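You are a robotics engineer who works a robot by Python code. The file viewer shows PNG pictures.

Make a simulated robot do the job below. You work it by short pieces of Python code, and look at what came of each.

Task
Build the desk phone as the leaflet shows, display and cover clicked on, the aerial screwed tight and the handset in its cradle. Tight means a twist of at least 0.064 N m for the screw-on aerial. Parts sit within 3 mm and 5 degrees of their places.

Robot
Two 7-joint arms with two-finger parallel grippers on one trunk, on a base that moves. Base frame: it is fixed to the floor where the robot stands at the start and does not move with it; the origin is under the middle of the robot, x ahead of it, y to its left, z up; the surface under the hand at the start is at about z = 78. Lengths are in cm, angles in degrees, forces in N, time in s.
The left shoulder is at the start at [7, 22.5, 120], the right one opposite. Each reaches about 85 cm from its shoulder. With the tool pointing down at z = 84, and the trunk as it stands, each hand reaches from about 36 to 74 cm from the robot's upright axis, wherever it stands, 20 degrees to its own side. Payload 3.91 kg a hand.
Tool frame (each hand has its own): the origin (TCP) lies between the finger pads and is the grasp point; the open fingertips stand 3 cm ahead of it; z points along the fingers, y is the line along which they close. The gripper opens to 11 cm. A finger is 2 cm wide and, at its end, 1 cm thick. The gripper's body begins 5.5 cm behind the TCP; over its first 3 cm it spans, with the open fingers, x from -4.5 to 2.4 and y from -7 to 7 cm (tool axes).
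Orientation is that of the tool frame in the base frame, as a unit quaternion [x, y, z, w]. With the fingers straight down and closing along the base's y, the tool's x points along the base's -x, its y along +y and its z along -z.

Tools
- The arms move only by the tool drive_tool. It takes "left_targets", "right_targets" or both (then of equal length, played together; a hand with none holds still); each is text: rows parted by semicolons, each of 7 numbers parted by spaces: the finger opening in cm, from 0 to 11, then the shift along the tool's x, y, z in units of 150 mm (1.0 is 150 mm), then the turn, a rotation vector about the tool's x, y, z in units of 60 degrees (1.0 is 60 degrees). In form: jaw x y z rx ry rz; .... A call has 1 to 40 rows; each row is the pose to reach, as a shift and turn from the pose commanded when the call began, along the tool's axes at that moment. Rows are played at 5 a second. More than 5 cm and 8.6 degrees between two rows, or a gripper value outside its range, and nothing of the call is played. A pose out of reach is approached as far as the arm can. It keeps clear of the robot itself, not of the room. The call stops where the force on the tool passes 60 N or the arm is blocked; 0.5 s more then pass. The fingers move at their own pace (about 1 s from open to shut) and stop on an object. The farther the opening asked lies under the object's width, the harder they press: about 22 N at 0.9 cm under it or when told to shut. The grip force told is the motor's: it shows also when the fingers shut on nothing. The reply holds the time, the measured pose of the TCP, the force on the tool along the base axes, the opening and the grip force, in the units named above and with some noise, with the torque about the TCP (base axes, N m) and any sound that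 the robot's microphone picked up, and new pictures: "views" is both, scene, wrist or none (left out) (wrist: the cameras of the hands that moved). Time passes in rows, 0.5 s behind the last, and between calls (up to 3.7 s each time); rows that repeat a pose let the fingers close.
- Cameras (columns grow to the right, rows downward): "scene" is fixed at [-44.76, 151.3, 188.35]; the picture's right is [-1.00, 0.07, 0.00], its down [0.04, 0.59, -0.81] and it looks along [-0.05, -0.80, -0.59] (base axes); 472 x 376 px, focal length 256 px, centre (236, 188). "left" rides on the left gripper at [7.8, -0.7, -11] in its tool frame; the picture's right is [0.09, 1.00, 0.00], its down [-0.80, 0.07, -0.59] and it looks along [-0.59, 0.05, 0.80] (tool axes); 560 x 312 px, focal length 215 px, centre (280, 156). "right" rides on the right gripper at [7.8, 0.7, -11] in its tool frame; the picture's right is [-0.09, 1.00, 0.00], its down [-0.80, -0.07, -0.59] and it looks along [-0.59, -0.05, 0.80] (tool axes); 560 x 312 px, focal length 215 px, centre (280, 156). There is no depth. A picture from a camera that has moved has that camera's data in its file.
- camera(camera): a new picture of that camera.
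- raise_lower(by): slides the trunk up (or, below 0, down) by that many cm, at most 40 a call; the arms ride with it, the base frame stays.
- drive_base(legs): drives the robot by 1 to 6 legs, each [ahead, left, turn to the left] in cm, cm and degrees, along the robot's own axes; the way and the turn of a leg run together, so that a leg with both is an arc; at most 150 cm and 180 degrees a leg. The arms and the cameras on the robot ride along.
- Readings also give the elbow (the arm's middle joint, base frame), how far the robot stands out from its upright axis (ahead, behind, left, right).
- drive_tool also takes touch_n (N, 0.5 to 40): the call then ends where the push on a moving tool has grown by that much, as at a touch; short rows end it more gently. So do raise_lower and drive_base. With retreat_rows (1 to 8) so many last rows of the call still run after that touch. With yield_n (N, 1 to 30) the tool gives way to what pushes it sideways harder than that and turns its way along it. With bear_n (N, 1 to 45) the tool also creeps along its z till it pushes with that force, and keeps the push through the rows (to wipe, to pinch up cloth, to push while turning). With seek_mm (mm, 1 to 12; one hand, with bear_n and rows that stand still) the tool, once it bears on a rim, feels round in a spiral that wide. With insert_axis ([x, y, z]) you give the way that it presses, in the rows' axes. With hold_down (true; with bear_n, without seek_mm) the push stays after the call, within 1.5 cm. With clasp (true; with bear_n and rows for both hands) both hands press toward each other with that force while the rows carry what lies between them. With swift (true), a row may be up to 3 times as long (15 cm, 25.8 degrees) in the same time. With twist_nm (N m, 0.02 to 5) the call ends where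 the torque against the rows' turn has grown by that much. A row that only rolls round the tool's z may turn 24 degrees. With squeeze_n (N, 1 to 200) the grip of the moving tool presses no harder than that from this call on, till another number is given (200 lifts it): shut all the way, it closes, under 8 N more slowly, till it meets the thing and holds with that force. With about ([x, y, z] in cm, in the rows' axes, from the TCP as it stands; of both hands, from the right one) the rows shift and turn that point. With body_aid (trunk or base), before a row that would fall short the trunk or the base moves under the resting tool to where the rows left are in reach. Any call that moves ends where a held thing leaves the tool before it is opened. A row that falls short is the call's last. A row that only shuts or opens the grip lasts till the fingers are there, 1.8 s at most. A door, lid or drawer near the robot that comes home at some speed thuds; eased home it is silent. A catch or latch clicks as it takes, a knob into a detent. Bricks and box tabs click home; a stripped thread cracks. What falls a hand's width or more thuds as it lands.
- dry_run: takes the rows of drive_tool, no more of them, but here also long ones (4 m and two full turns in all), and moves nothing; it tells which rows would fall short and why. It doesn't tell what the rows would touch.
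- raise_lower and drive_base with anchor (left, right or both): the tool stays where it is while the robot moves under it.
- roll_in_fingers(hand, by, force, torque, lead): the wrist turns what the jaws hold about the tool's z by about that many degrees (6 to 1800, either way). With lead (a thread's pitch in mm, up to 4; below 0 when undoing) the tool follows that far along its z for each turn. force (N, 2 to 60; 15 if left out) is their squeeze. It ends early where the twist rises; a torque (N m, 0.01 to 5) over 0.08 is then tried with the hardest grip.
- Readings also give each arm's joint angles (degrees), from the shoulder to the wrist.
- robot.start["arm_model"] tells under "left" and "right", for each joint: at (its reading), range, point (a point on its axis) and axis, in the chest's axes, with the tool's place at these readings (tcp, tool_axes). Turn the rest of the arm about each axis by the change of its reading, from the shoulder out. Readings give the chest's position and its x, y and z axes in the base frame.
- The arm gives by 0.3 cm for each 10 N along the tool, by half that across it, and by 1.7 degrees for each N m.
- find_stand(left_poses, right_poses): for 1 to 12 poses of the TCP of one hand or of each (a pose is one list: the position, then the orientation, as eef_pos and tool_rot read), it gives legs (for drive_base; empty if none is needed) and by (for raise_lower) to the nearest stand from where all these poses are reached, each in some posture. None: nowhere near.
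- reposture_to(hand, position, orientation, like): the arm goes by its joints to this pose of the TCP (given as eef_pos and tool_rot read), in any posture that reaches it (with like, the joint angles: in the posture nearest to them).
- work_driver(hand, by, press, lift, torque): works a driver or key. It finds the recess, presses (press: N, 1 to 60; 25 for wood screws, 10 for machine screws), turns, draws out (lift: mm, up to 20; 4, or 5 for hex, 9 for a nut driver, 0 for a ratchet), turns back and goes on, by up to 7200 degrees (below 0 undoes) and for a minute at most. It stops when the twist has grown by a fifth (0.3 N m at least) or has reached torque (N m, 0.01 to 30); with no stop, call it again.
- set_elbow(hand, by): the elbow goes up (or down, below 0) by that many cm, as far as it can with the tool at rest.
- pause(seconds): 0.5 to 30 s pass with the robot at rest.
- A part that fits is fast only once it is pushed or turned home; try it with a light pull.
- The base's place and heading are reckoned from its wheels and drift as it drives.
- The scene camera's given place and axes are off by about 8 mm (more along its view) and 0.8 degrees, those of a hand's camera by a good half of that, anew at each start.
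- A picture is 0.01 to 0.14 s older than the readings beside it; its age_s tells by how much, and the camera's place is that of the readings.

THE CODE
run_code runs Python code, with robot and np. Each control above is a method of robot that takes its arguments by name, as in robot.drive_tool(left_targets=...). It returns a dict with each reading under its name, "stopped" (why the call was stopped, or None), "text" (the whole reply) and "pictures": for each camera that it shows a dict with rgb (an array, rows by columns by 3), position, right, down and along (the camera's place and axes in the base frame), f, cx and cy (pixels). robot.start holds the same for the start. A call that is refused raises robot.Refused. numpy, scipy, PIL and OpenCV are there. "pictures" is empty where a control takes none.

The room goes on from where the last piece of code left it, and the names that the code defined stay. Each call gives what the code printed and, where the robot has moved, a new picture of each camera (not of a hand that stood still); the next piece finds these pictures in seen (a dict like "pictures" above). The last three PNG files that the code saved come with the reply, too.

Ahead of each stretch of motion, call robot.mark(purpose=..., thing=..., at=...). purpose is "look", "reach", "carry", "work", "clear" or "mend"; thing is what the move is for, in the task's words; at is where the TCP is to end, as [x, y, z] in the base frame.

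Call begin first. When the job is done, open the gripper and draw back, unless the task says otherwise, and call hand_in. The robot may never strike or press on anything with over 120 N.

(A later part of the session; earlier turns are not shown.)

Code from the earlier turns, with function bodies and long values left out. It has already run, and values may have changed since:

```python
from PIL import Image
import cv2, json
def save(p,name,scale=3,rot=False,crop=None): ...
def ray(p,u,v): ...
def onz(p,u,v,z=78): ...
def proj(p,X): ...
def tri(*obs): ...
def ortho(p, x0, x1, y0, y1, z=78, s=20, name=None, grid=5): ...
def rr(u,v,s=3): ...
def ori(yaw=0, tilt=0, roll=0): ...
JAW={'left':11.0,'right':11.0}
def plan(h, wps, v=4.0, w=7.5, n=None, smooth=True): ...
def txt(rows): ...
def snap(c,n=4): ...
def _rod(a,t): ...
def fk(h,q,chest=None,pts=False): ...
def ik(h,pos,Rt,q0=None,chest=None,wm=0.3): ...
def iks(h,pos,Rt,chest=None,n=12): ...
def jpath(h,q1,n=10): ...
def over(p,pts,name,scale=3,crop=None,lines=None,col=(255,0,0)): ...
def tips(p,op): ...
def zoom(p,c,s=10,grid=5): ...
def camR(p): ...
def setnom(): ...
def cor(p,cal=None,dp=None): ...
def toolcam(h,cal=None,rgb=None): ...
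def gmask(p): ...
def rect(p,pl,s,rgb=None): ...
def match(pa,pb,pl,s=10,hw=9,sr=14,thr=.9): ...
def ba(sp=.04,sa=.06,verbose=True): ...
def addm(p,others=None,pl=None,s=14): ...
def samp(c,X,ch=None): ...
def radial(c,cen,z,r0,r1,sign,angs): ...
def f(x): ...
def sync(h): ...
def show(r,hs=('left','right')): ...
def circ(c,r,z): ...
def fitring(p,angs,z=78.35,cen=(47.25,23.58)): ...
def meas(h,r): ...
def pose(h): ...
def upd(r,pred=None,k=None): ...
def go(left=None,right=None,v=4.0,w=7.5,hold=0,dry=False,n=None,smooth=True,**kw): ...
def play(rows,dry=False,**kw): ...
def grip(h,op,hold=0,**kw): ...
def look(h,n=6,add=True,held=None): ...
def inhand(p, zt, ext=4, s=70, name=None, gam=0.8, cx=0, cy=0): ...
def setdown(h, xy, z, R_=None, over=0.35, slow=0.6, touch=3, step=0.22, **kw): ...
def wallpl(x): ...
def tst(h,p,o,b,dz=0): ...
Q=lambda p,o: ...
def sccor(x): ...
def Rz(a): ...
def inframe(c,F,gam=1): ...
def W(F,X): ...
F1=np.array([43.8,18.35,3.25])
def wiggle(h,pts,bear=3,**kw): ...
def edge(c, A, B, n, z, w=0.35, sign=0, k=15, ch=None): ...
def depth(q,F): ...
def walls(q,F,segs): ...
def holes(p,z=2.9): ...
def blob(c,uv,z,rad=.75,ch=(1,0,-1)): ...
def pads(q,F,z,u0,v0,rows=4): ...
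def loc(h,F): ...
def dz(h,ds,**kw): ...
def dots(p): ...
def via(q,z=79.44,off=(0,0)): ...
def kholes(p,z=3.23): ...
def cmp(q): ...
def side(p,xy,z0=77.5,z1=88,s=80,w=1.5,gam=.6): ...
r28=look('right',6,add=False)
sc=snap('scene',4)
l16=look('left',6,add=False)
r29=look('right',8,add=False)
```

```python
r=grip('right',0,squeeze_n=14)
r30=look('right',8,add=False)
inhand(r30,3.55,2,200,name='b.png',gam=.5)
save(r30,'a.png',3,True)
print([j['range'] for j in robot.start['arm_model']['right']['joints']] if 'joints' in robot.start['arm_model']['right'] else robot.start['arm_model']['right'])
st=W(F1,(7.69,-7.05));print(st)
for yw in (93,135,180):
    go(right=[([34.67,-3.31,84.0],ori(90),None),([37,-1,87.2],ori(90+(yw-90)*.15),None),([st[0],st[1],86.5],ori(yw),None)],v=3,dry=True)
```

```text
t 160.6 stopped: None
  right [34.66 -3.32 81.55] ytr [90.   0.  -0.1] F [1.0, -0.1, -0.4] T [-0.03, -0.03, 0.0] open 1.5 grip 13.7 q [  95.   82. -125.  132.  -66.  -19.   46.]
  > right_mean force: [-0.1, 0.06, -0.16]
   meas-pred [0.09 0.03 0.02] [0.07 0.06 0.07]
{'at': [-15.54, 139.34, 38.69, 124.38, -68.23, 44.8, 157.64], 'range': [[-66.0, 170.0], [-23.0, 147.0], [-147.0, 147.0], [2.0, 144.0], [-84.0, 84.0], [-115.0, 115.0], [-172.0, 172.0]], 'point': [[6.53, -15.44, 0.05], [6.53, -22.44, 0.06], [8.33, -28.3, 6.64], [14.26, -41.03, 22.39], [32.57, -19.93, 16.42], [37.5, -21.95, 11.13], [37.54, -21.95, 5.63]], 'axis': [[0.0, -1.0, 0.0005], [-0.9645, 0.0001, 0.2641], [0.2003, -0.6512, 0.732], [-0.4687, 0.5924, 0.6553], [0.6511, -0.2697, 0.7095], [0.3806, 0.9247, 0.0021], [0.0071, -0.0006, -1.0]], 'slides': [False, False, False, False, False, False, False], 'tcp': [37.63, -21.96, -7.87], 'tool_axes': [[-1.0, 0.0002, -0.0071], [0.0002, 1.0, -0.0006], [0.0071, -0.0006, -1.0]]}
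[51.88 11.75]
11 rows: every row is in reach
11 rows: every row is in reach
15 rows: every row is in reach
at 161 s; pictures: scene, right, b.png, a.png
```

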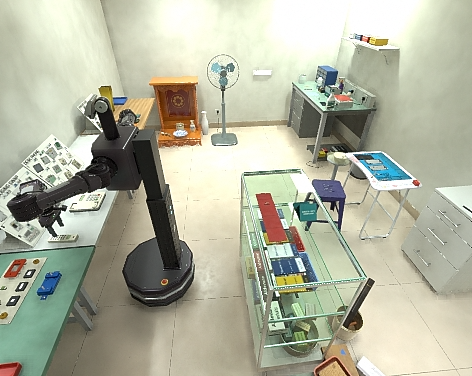

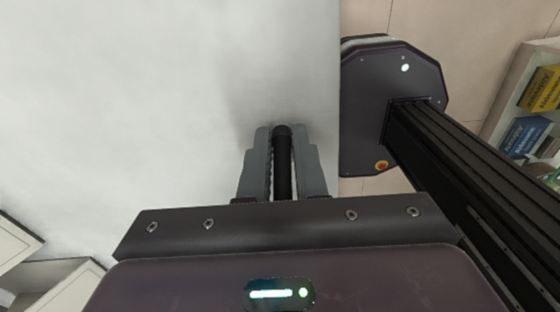

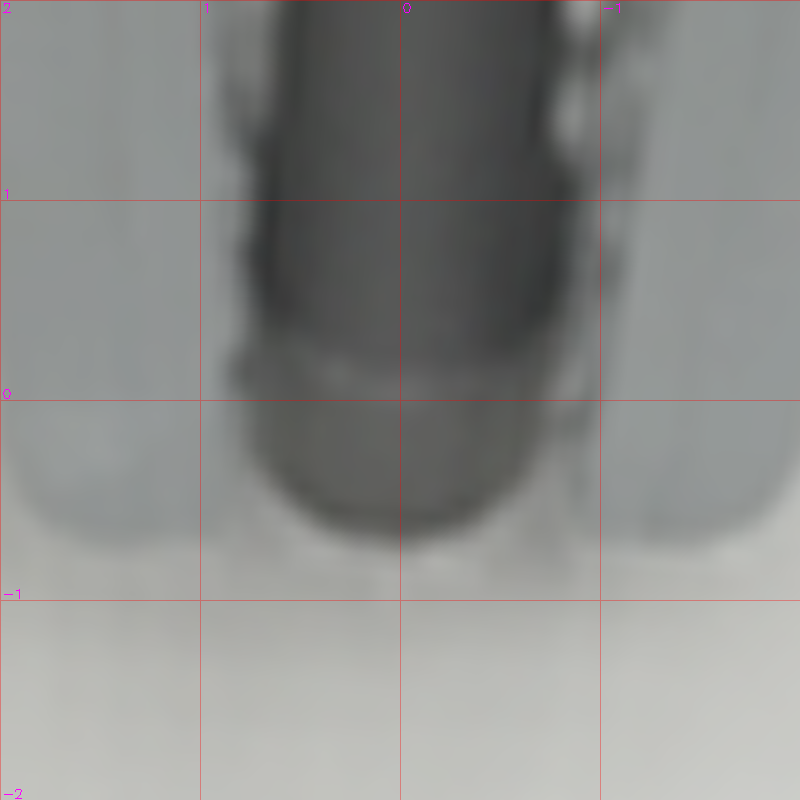

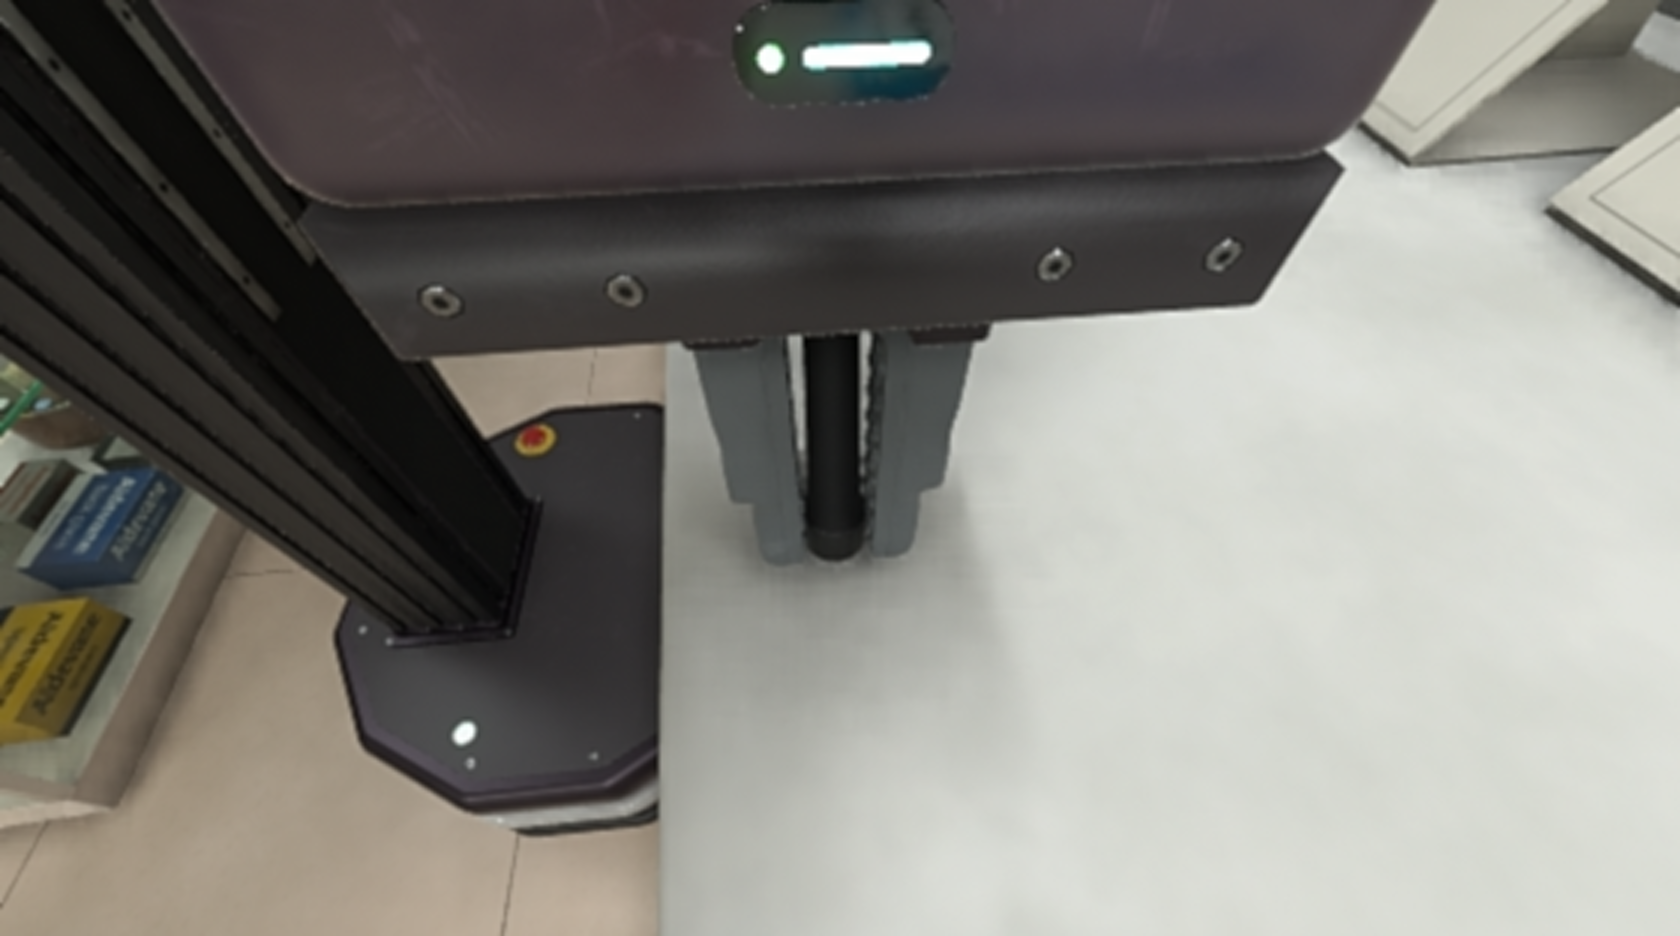

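```python
robot.mark(purpose='carry',thing='aerial',at=[st[0],st[1],84.5])
r=go(right=[([34.67,-3.31,84.0],ori(95),None),([37,-1,87.4],ori(110),None),([st[0],st[1],87.3],ori(180),None)],v=3,hold=2)
r31=look('right',8,add=False)
save(r31,'a.png',3,True)
inhand(r31,3.55,2,200,name='b.png',gam=.5)
inhand(r31,pose('right')[0][2]-81.2,2,200,name='c.png',gam=.8)
```

```text
t 164.5 stopped: None
  right [51.87 11.78 87.27] ytr [179.9  -0.1   0. ] F [-0.6, 0.1, -0.3] T [-0.01, 0.02, -0.03] open 1.5 grip 14.5 q [  99.   37. -114.  105.  -71.    2.  -23.]
  > right_mean force: [0.11, 0.18, -0.22]
   meas-pred [-0.02  0.09 -0.09] [-0.05 -0.15 -0.31]
at 165 s; pictures: scene, right, a.png, b.png, c.png
```

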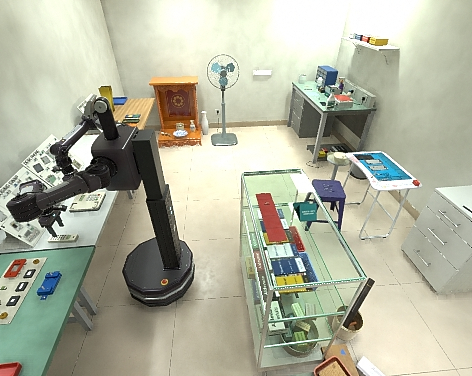

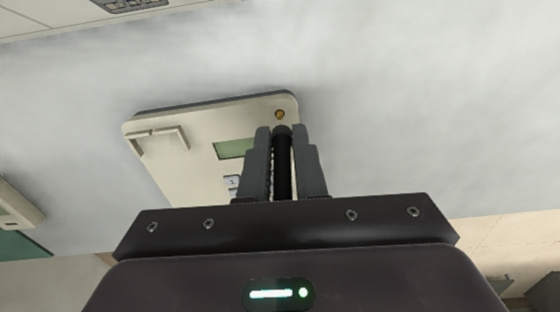

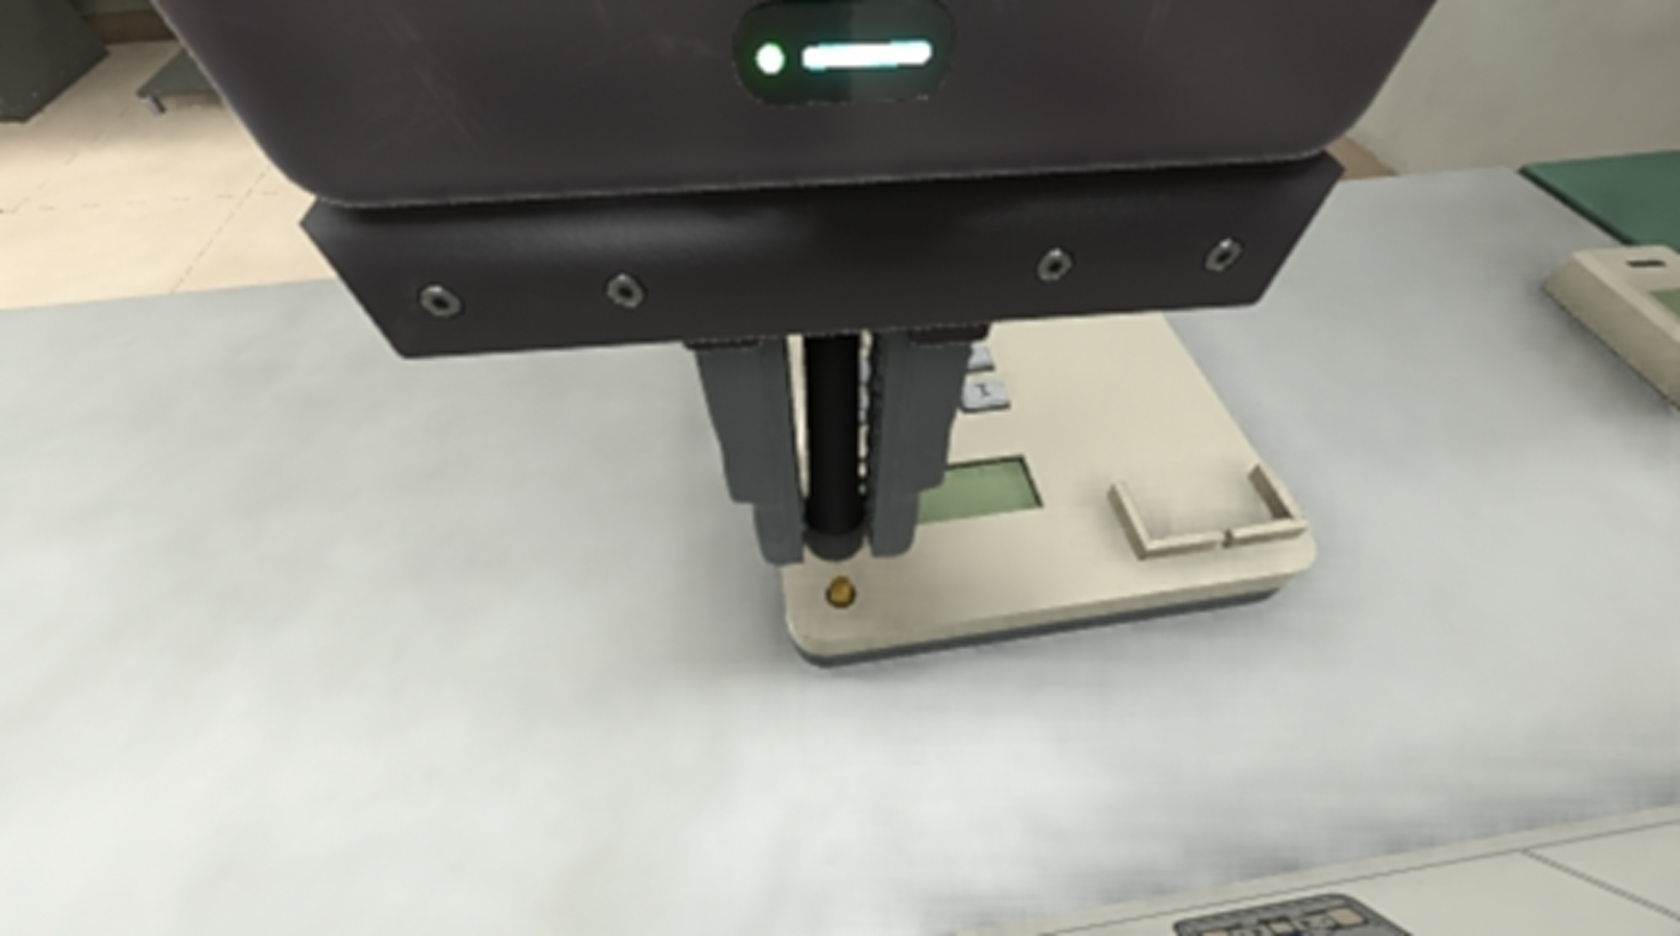

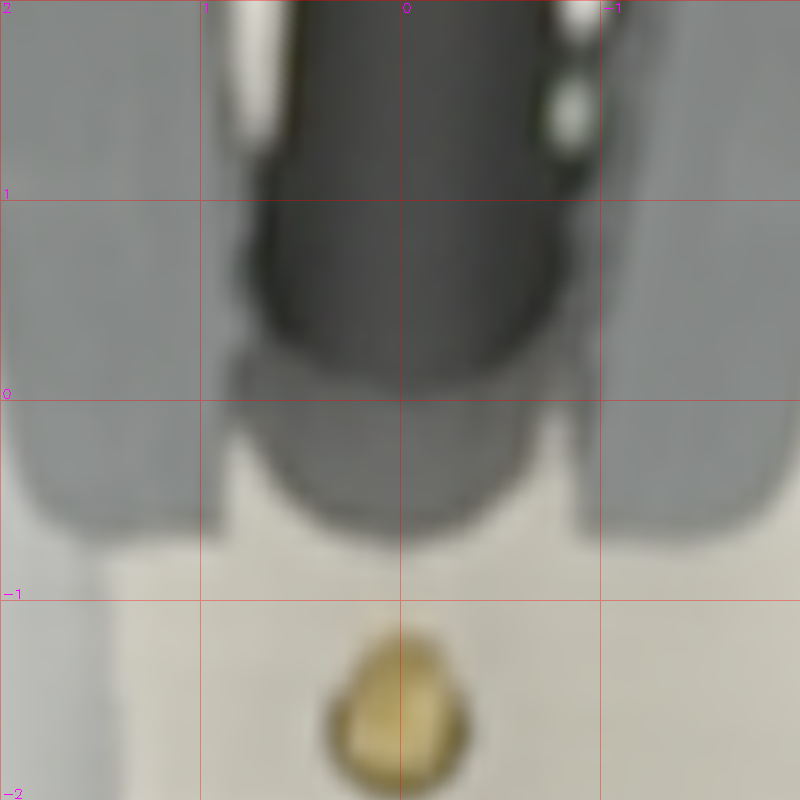

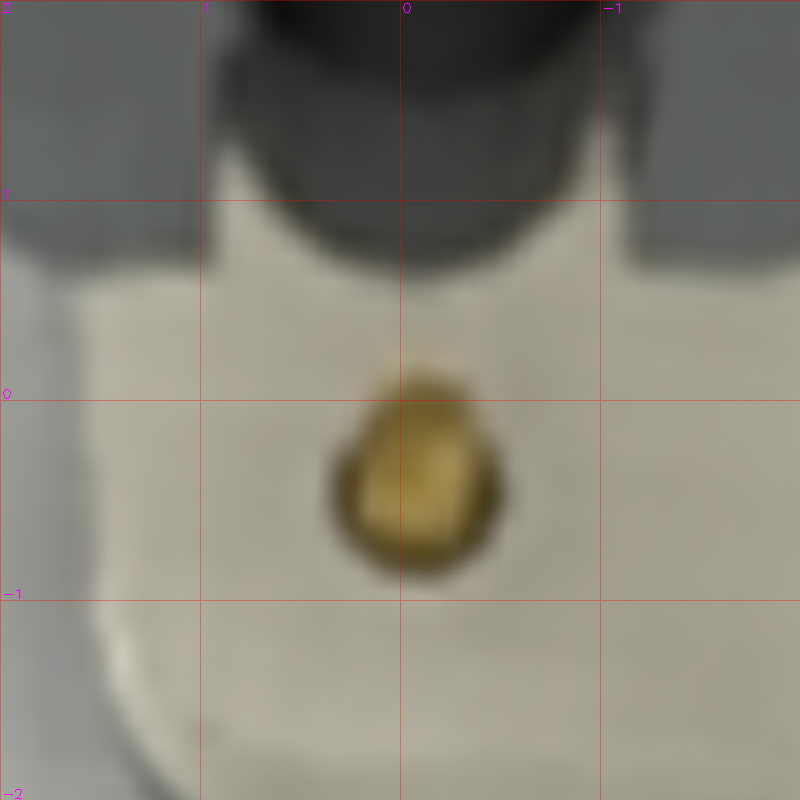

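```python
p0,R0=pose('right');tg=p0+R0.apply([.10,-.135,0]);print(tg)
r=setdown('right',tg[:2],84.75,ori(180),over=.85,slow=.35,touch=2.5,step=.15)
r32=look('right',8,add=False)
save(r32,'a.png',3,True)
inhand(r32,3.55,2,200,name='b.png',gam=.5)
```

```text
[51.97 11.91 87.27]
t 167.5 stopped: stopped in row 12 (right hand): the force on the tool changed by as much as was asked; the commanded pose now lies on the row's line, as far along as the tool got
  right [51.92 11.87 84.31] ytr [-179.9   -0.     0. ] F [-0.5, 0.0, -0.1] T [0.0, -0.02, -0.02] open 1.5 grip 14.3 q [  96.   36. -115.  102.  -68.   -0.  -24.]
  > stopped in row 12 (right hand): the force on the tool changed by as much as was asked; the commanded pose now lies on the row's line, as far along as the tool got
   meas-pred [-0.15 -0.12 -0.  ] [-0.05 -0.01  0.2 ]
at 167 s; pictures: scene, right, a.png, b.png
```

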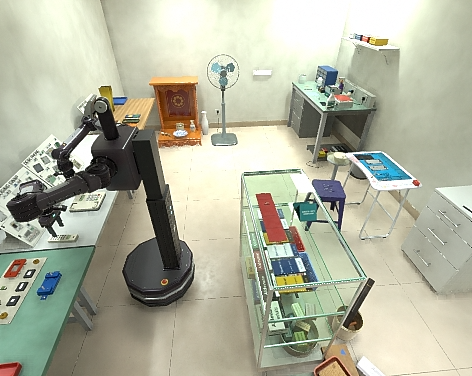

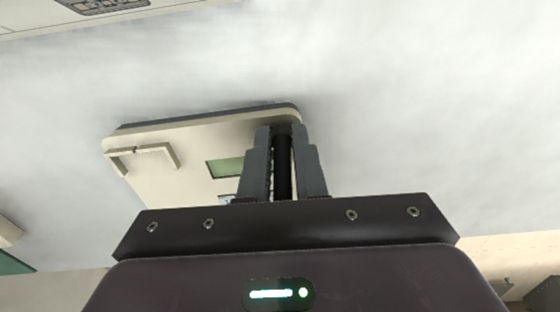

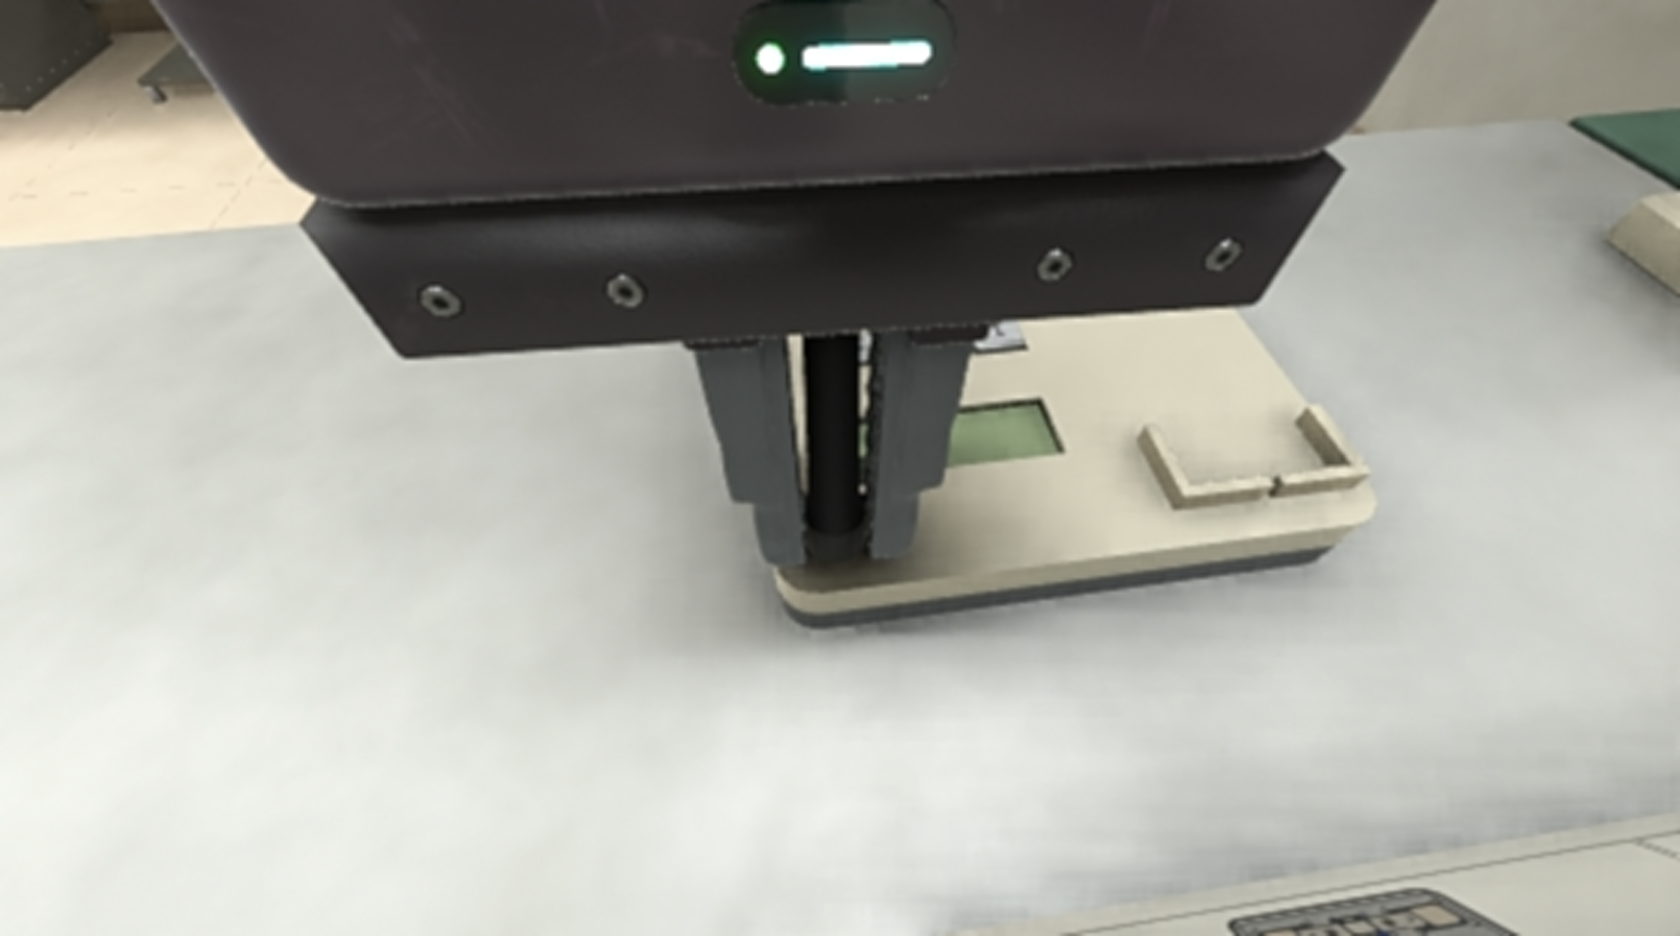

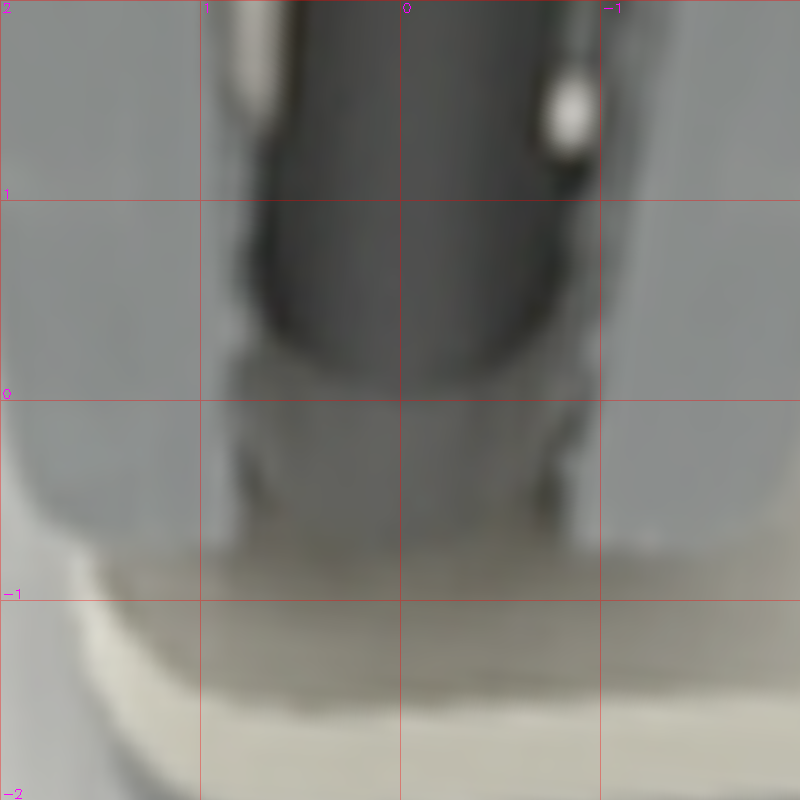

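```python
def plane(view,zt,cx,cy,ext,s=40):
    tc=toolcam(view['h'],rgb=view['rgb']);M=np.diag([-1,1,-1.])
    q=dict(tc,position=M@tc['position'],right=M@tc['right'],down=M@tc['down'],along=M@tc['along'])
    return ortho(q,cx-ext,cx+ext,cy-ext,cy+ext,z=-zt,s=s,grid=0)
A=plane(r31,87.27-80.36,3.5,-5.8,1.8,60);B=plane(r32,84.31-80.36,3.5,-5.8,1.8,60)
g=lambda im:cv2.cvtColor(im,cv2.COLOR_RGB2GRAY).astype(np.float32)
Mw=np.eye(2,3,dtype=np.float32);cc,Mw=cv2.findTransformECC(g(A),g(B),Mw,cv2.MOTION_TRANSLATION)
print(cc,Mw[:,2]/60)
Image.fromarray(np.hstack([A,B])).resize((864*2,432*2)).save('a.png')
rows=[[0,0,0,0,0,0,a/60] for a in np.linspace(0,184,11)[1:]]
play({'right':rows},dry=True)
```

```text
0.9652267359615848 [-0.08  0.01]
10 rows: every row is in reach
at 167 s; pictures: scene, a.png
```

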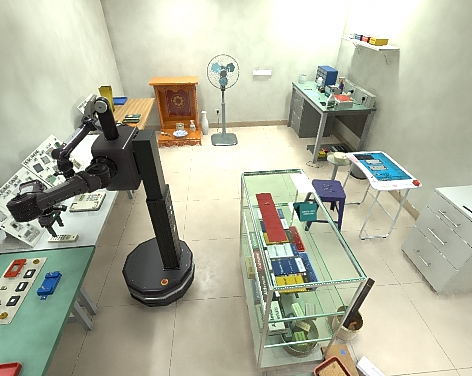

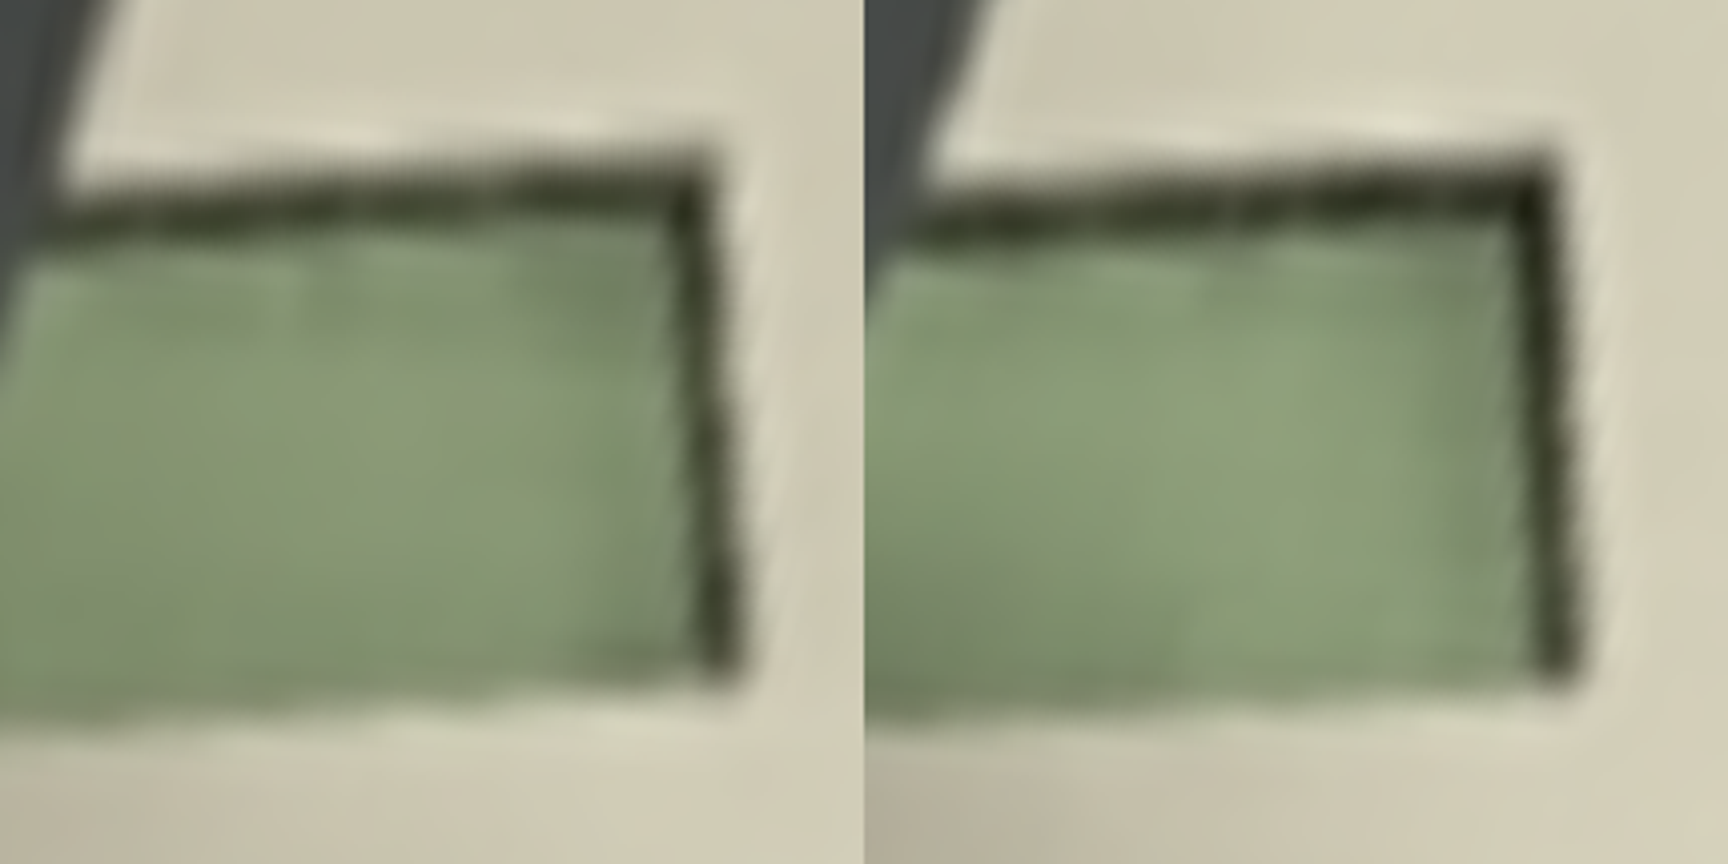

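```python
robot.mark(purpose='work',thing='aerial',at=[51.97,11.9,83.95])
sh=np.array([.06,-.035,.05])/15
rows=[[0,*sh,0,0,0]]*2+[[0,*sh,0,0,a/60] for a in (6,16,30,48,68,88,108,128,148,166,178,184)]
r=play({'right':rows},bear_n=3,twist_nm=.08)
print(r['text'])
r33=look('right',8,add=False)
save(r33,'a.png',3,True)
inhand(r33,3.55,2,200,name='b.png',gam=.5)
```

```text
t 170.7 stopped: None
  right [51.91 11.88 84.23] ytr [-3.9 -0.  -0. ] F [-1.1, 1.4, 1.4] T [0.03, -0.01, 0.04] open 1.49 grip 14.2 q [ 76.  39. -90.  99. -84. -12. 154.]
   meas-pred [-0.04 -0.01 -0.06] [  0.03   0.07 175.98]
t: 170.7
left_eef_pos: [45.14, 49.97, 87.84]
left_tool_rot: [-0.001, 1.0, -0.001, -0.002]
left_force: [-0.4, -0.4, 0.0]
left_ft_torque: [-0.01, 0.0, 0.0]
left_opening: 6.56
left_grip_force: 0.1
left_joint angles: [100.3, 56.4, -113.4, 120.6, -74.3, -2.6, 152.5]
left_elbow: [30.76, 73.58, 122.51]
right_eef_pos: [51.9, 11.85, 84.18]
right_tool_rot: [0.034, 0.999, 0.0, 0.0]
right_force: [-1.1, 1.4, 1.4]
right_ft_torque: [0.03, -0.01, 0.04]
right_opening: 1.49
right_grip_force: 14.2
right_joint angles: [76.5, 38.9, -89.5, 98.8, -83.5, -11.8, 153.5]
right_elbow: [37.4, -12.52, 114.09]
right joints allow a turn about the tool's z of: [20.0, -340.0]
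trunk travel left (down, up): [-69.5, 24.5]
robot x, y, heading: [5.82, 26.88, 0.3]
stands out: [52.8, 26.5, 53.9, 46.3]
chest position: [6.72, 27.02, 119.88]
chest axes: [[1.0, 0.006, -0.0039], [-0.006, 1.0, -0.0007], [0.0039, 0.0007, 1.0]]
at 171 s; pictures: scene, right, a.png, b.png
```

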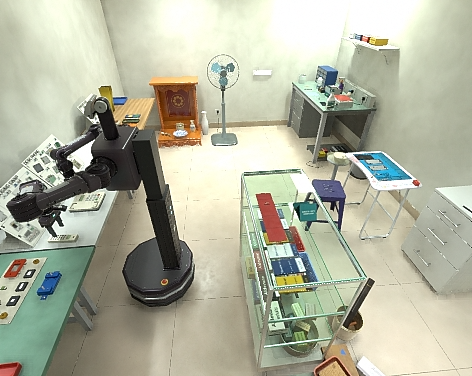

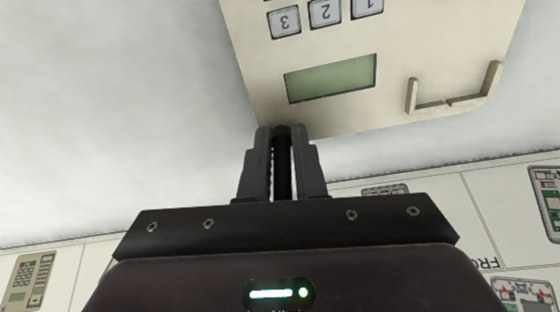

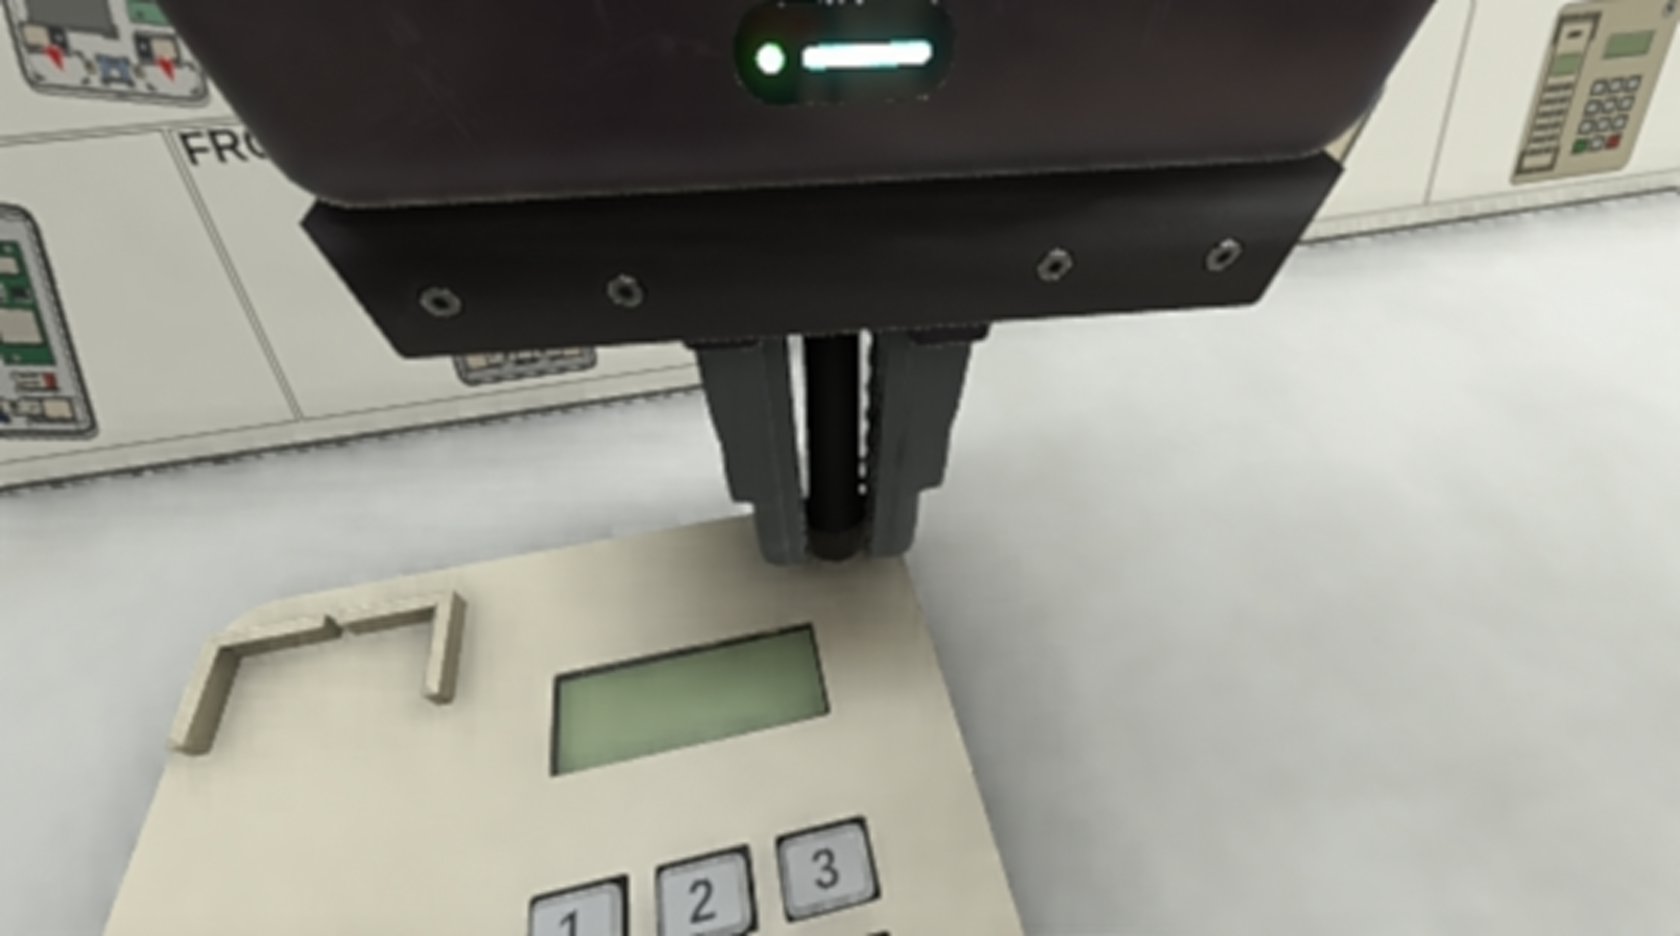

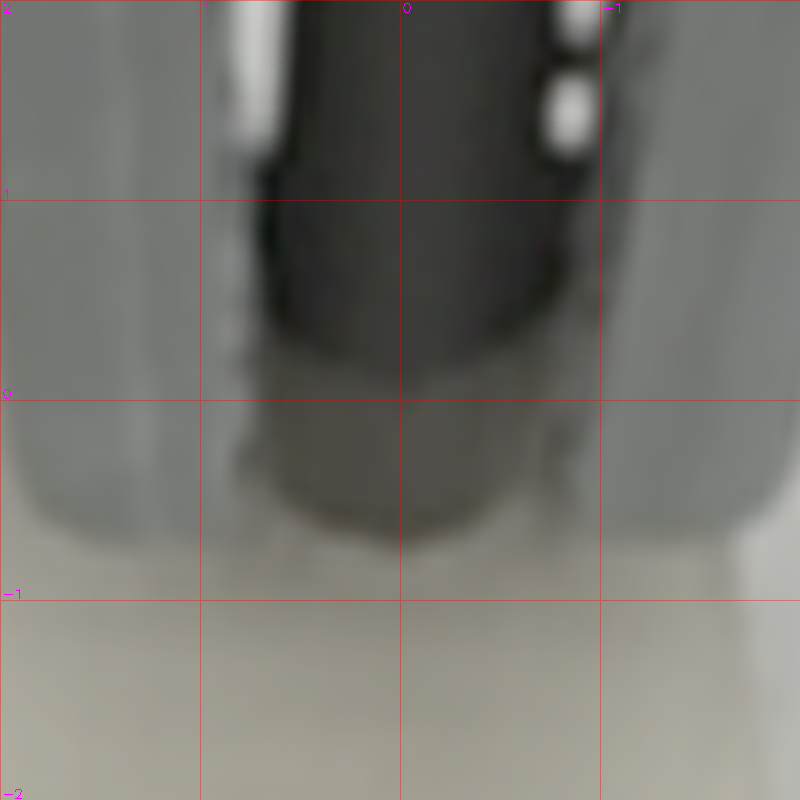

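```python
c=robot.camera(camera='right');print(c['text'],list(c.keys()))
ortho(inframe(cor(r33),F1,1),-2,11,-10,10,z=80.36,s=60,grid=1,name='a.png')
ortho(inframe(cor(r32),F1,1),-2,11,-10,10,z=80.36,s=60,grid=1,name='b.png')
```

```text
taken ['stopped', 'text', 'taken', 'pictures']
at 171 s; pictures: a.png, b.png
```

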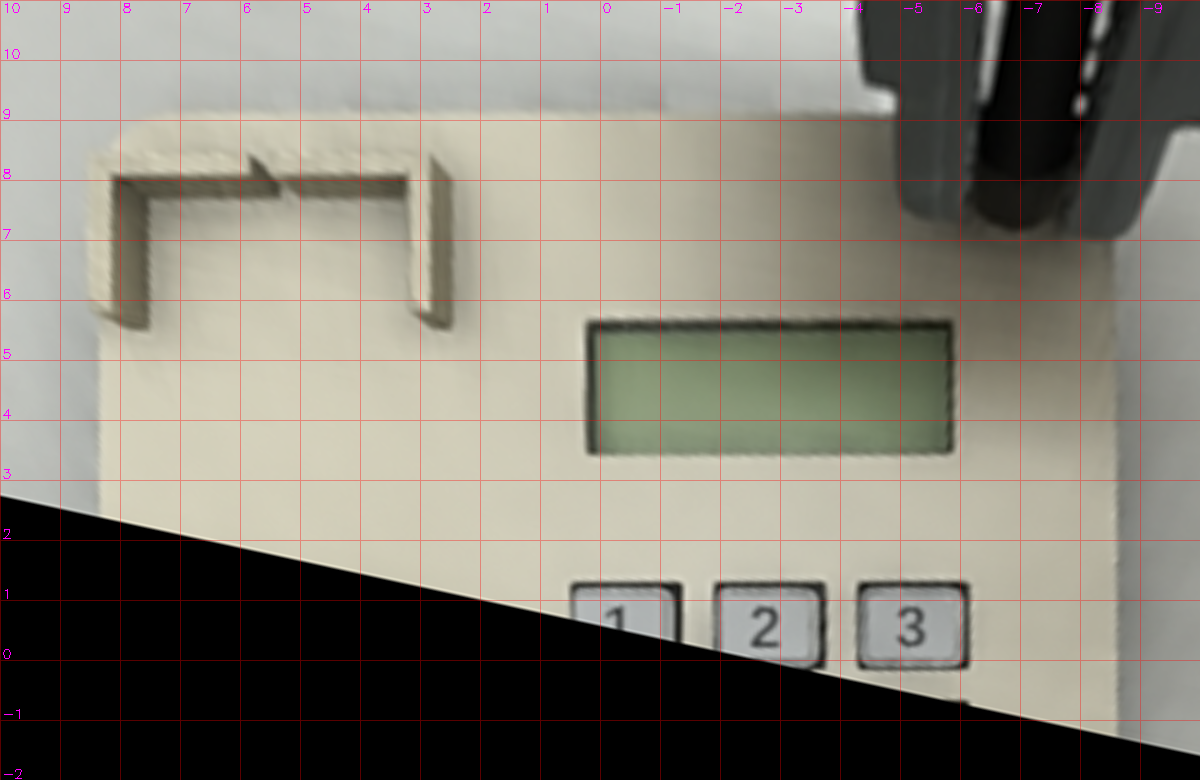

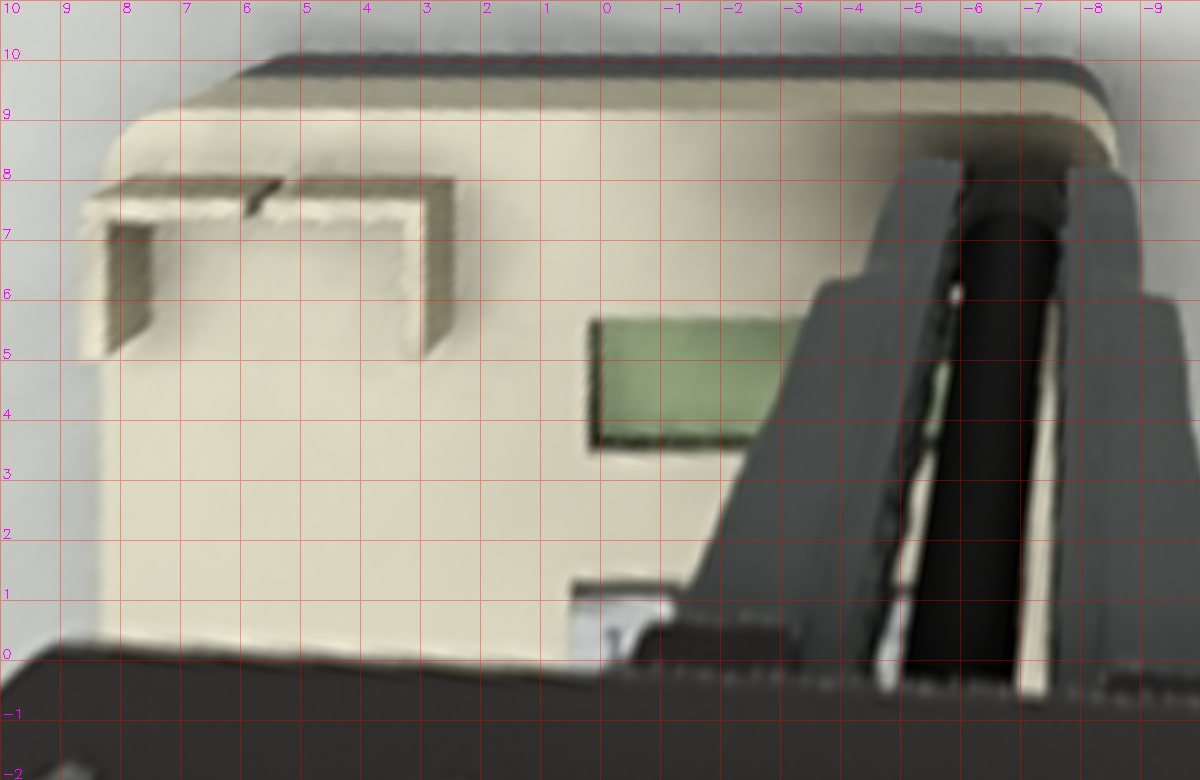

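```python
r=robot.roll_in_fingers(hand='right',by=1440,force=12,torque=.09,lead=.8)
upd(r);print(r['text'])
r34=look('right',8,add=False)
save(r34,'a.png',3,True)
inhand(r34,3.55,2,200,name='b.png',gam=.5)
ortho(inframe(cor(r34),F1,1),-10,11,-10,10,z=80.36,s=45,grid=1,name='c.png')
```

```text
t: 232.7
left_eef_pos: [45.15, 49.95, 87.84]
left_tool_rot: [-0.001, 1.0, 0.0, -0.002]
left_force: [-0.4, -0.6, -0.2]
left_mean force: [-0.21, -0.01, -0.09]
left_ft_torque: [0.04, 0.01, 0.01]
left_opening: 6.56
left_grip_force: 0.0
left_joint angles: [100.3, 56.5, -113.4, 120.6, -74.3, -2.6, 152.5]
left_elbow: [30.76, 73.58, 122.51]
right_eef_pos: [51.98, 11.54, 84.04]
right_tool_rot: [0.983, -0.185, 0.003, 0.003]
right_force: [-0.8, -0.1, -0.1]
right_mean force: [0.48, 0.07, -0.58]
right_ft_torque: [0.0, -0.01, -0.01]
right_opening: 2.51
right_grip_force: 0.0
right_joint angles: [81.9, 38.8, -97.0, 99.8, -79.2, -8.8, -7.7]
right_elbow: [37.51, -12.81, 116.5]
trunk travel left (down, up): [-69.5, 24.5]
robot x, y, heading: [5.82, 26.88, 0.3]
stands out: [55.3, 26.5, 53.9, 46.6]
chest position: [6.74, 26.99, 119.88]
chest axes: [[1.0, 0.0059, -0.0041], [-0.0059, 1.0, -0.0004], [0.0041, 0.0005, 1.0]]
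fingers rolled: 1276.0
strokes: 10
stopped: the twist at the wrist rose to the torque asked for
at 233 s; pictures: scene, right, a.png, b.png, c.png
```

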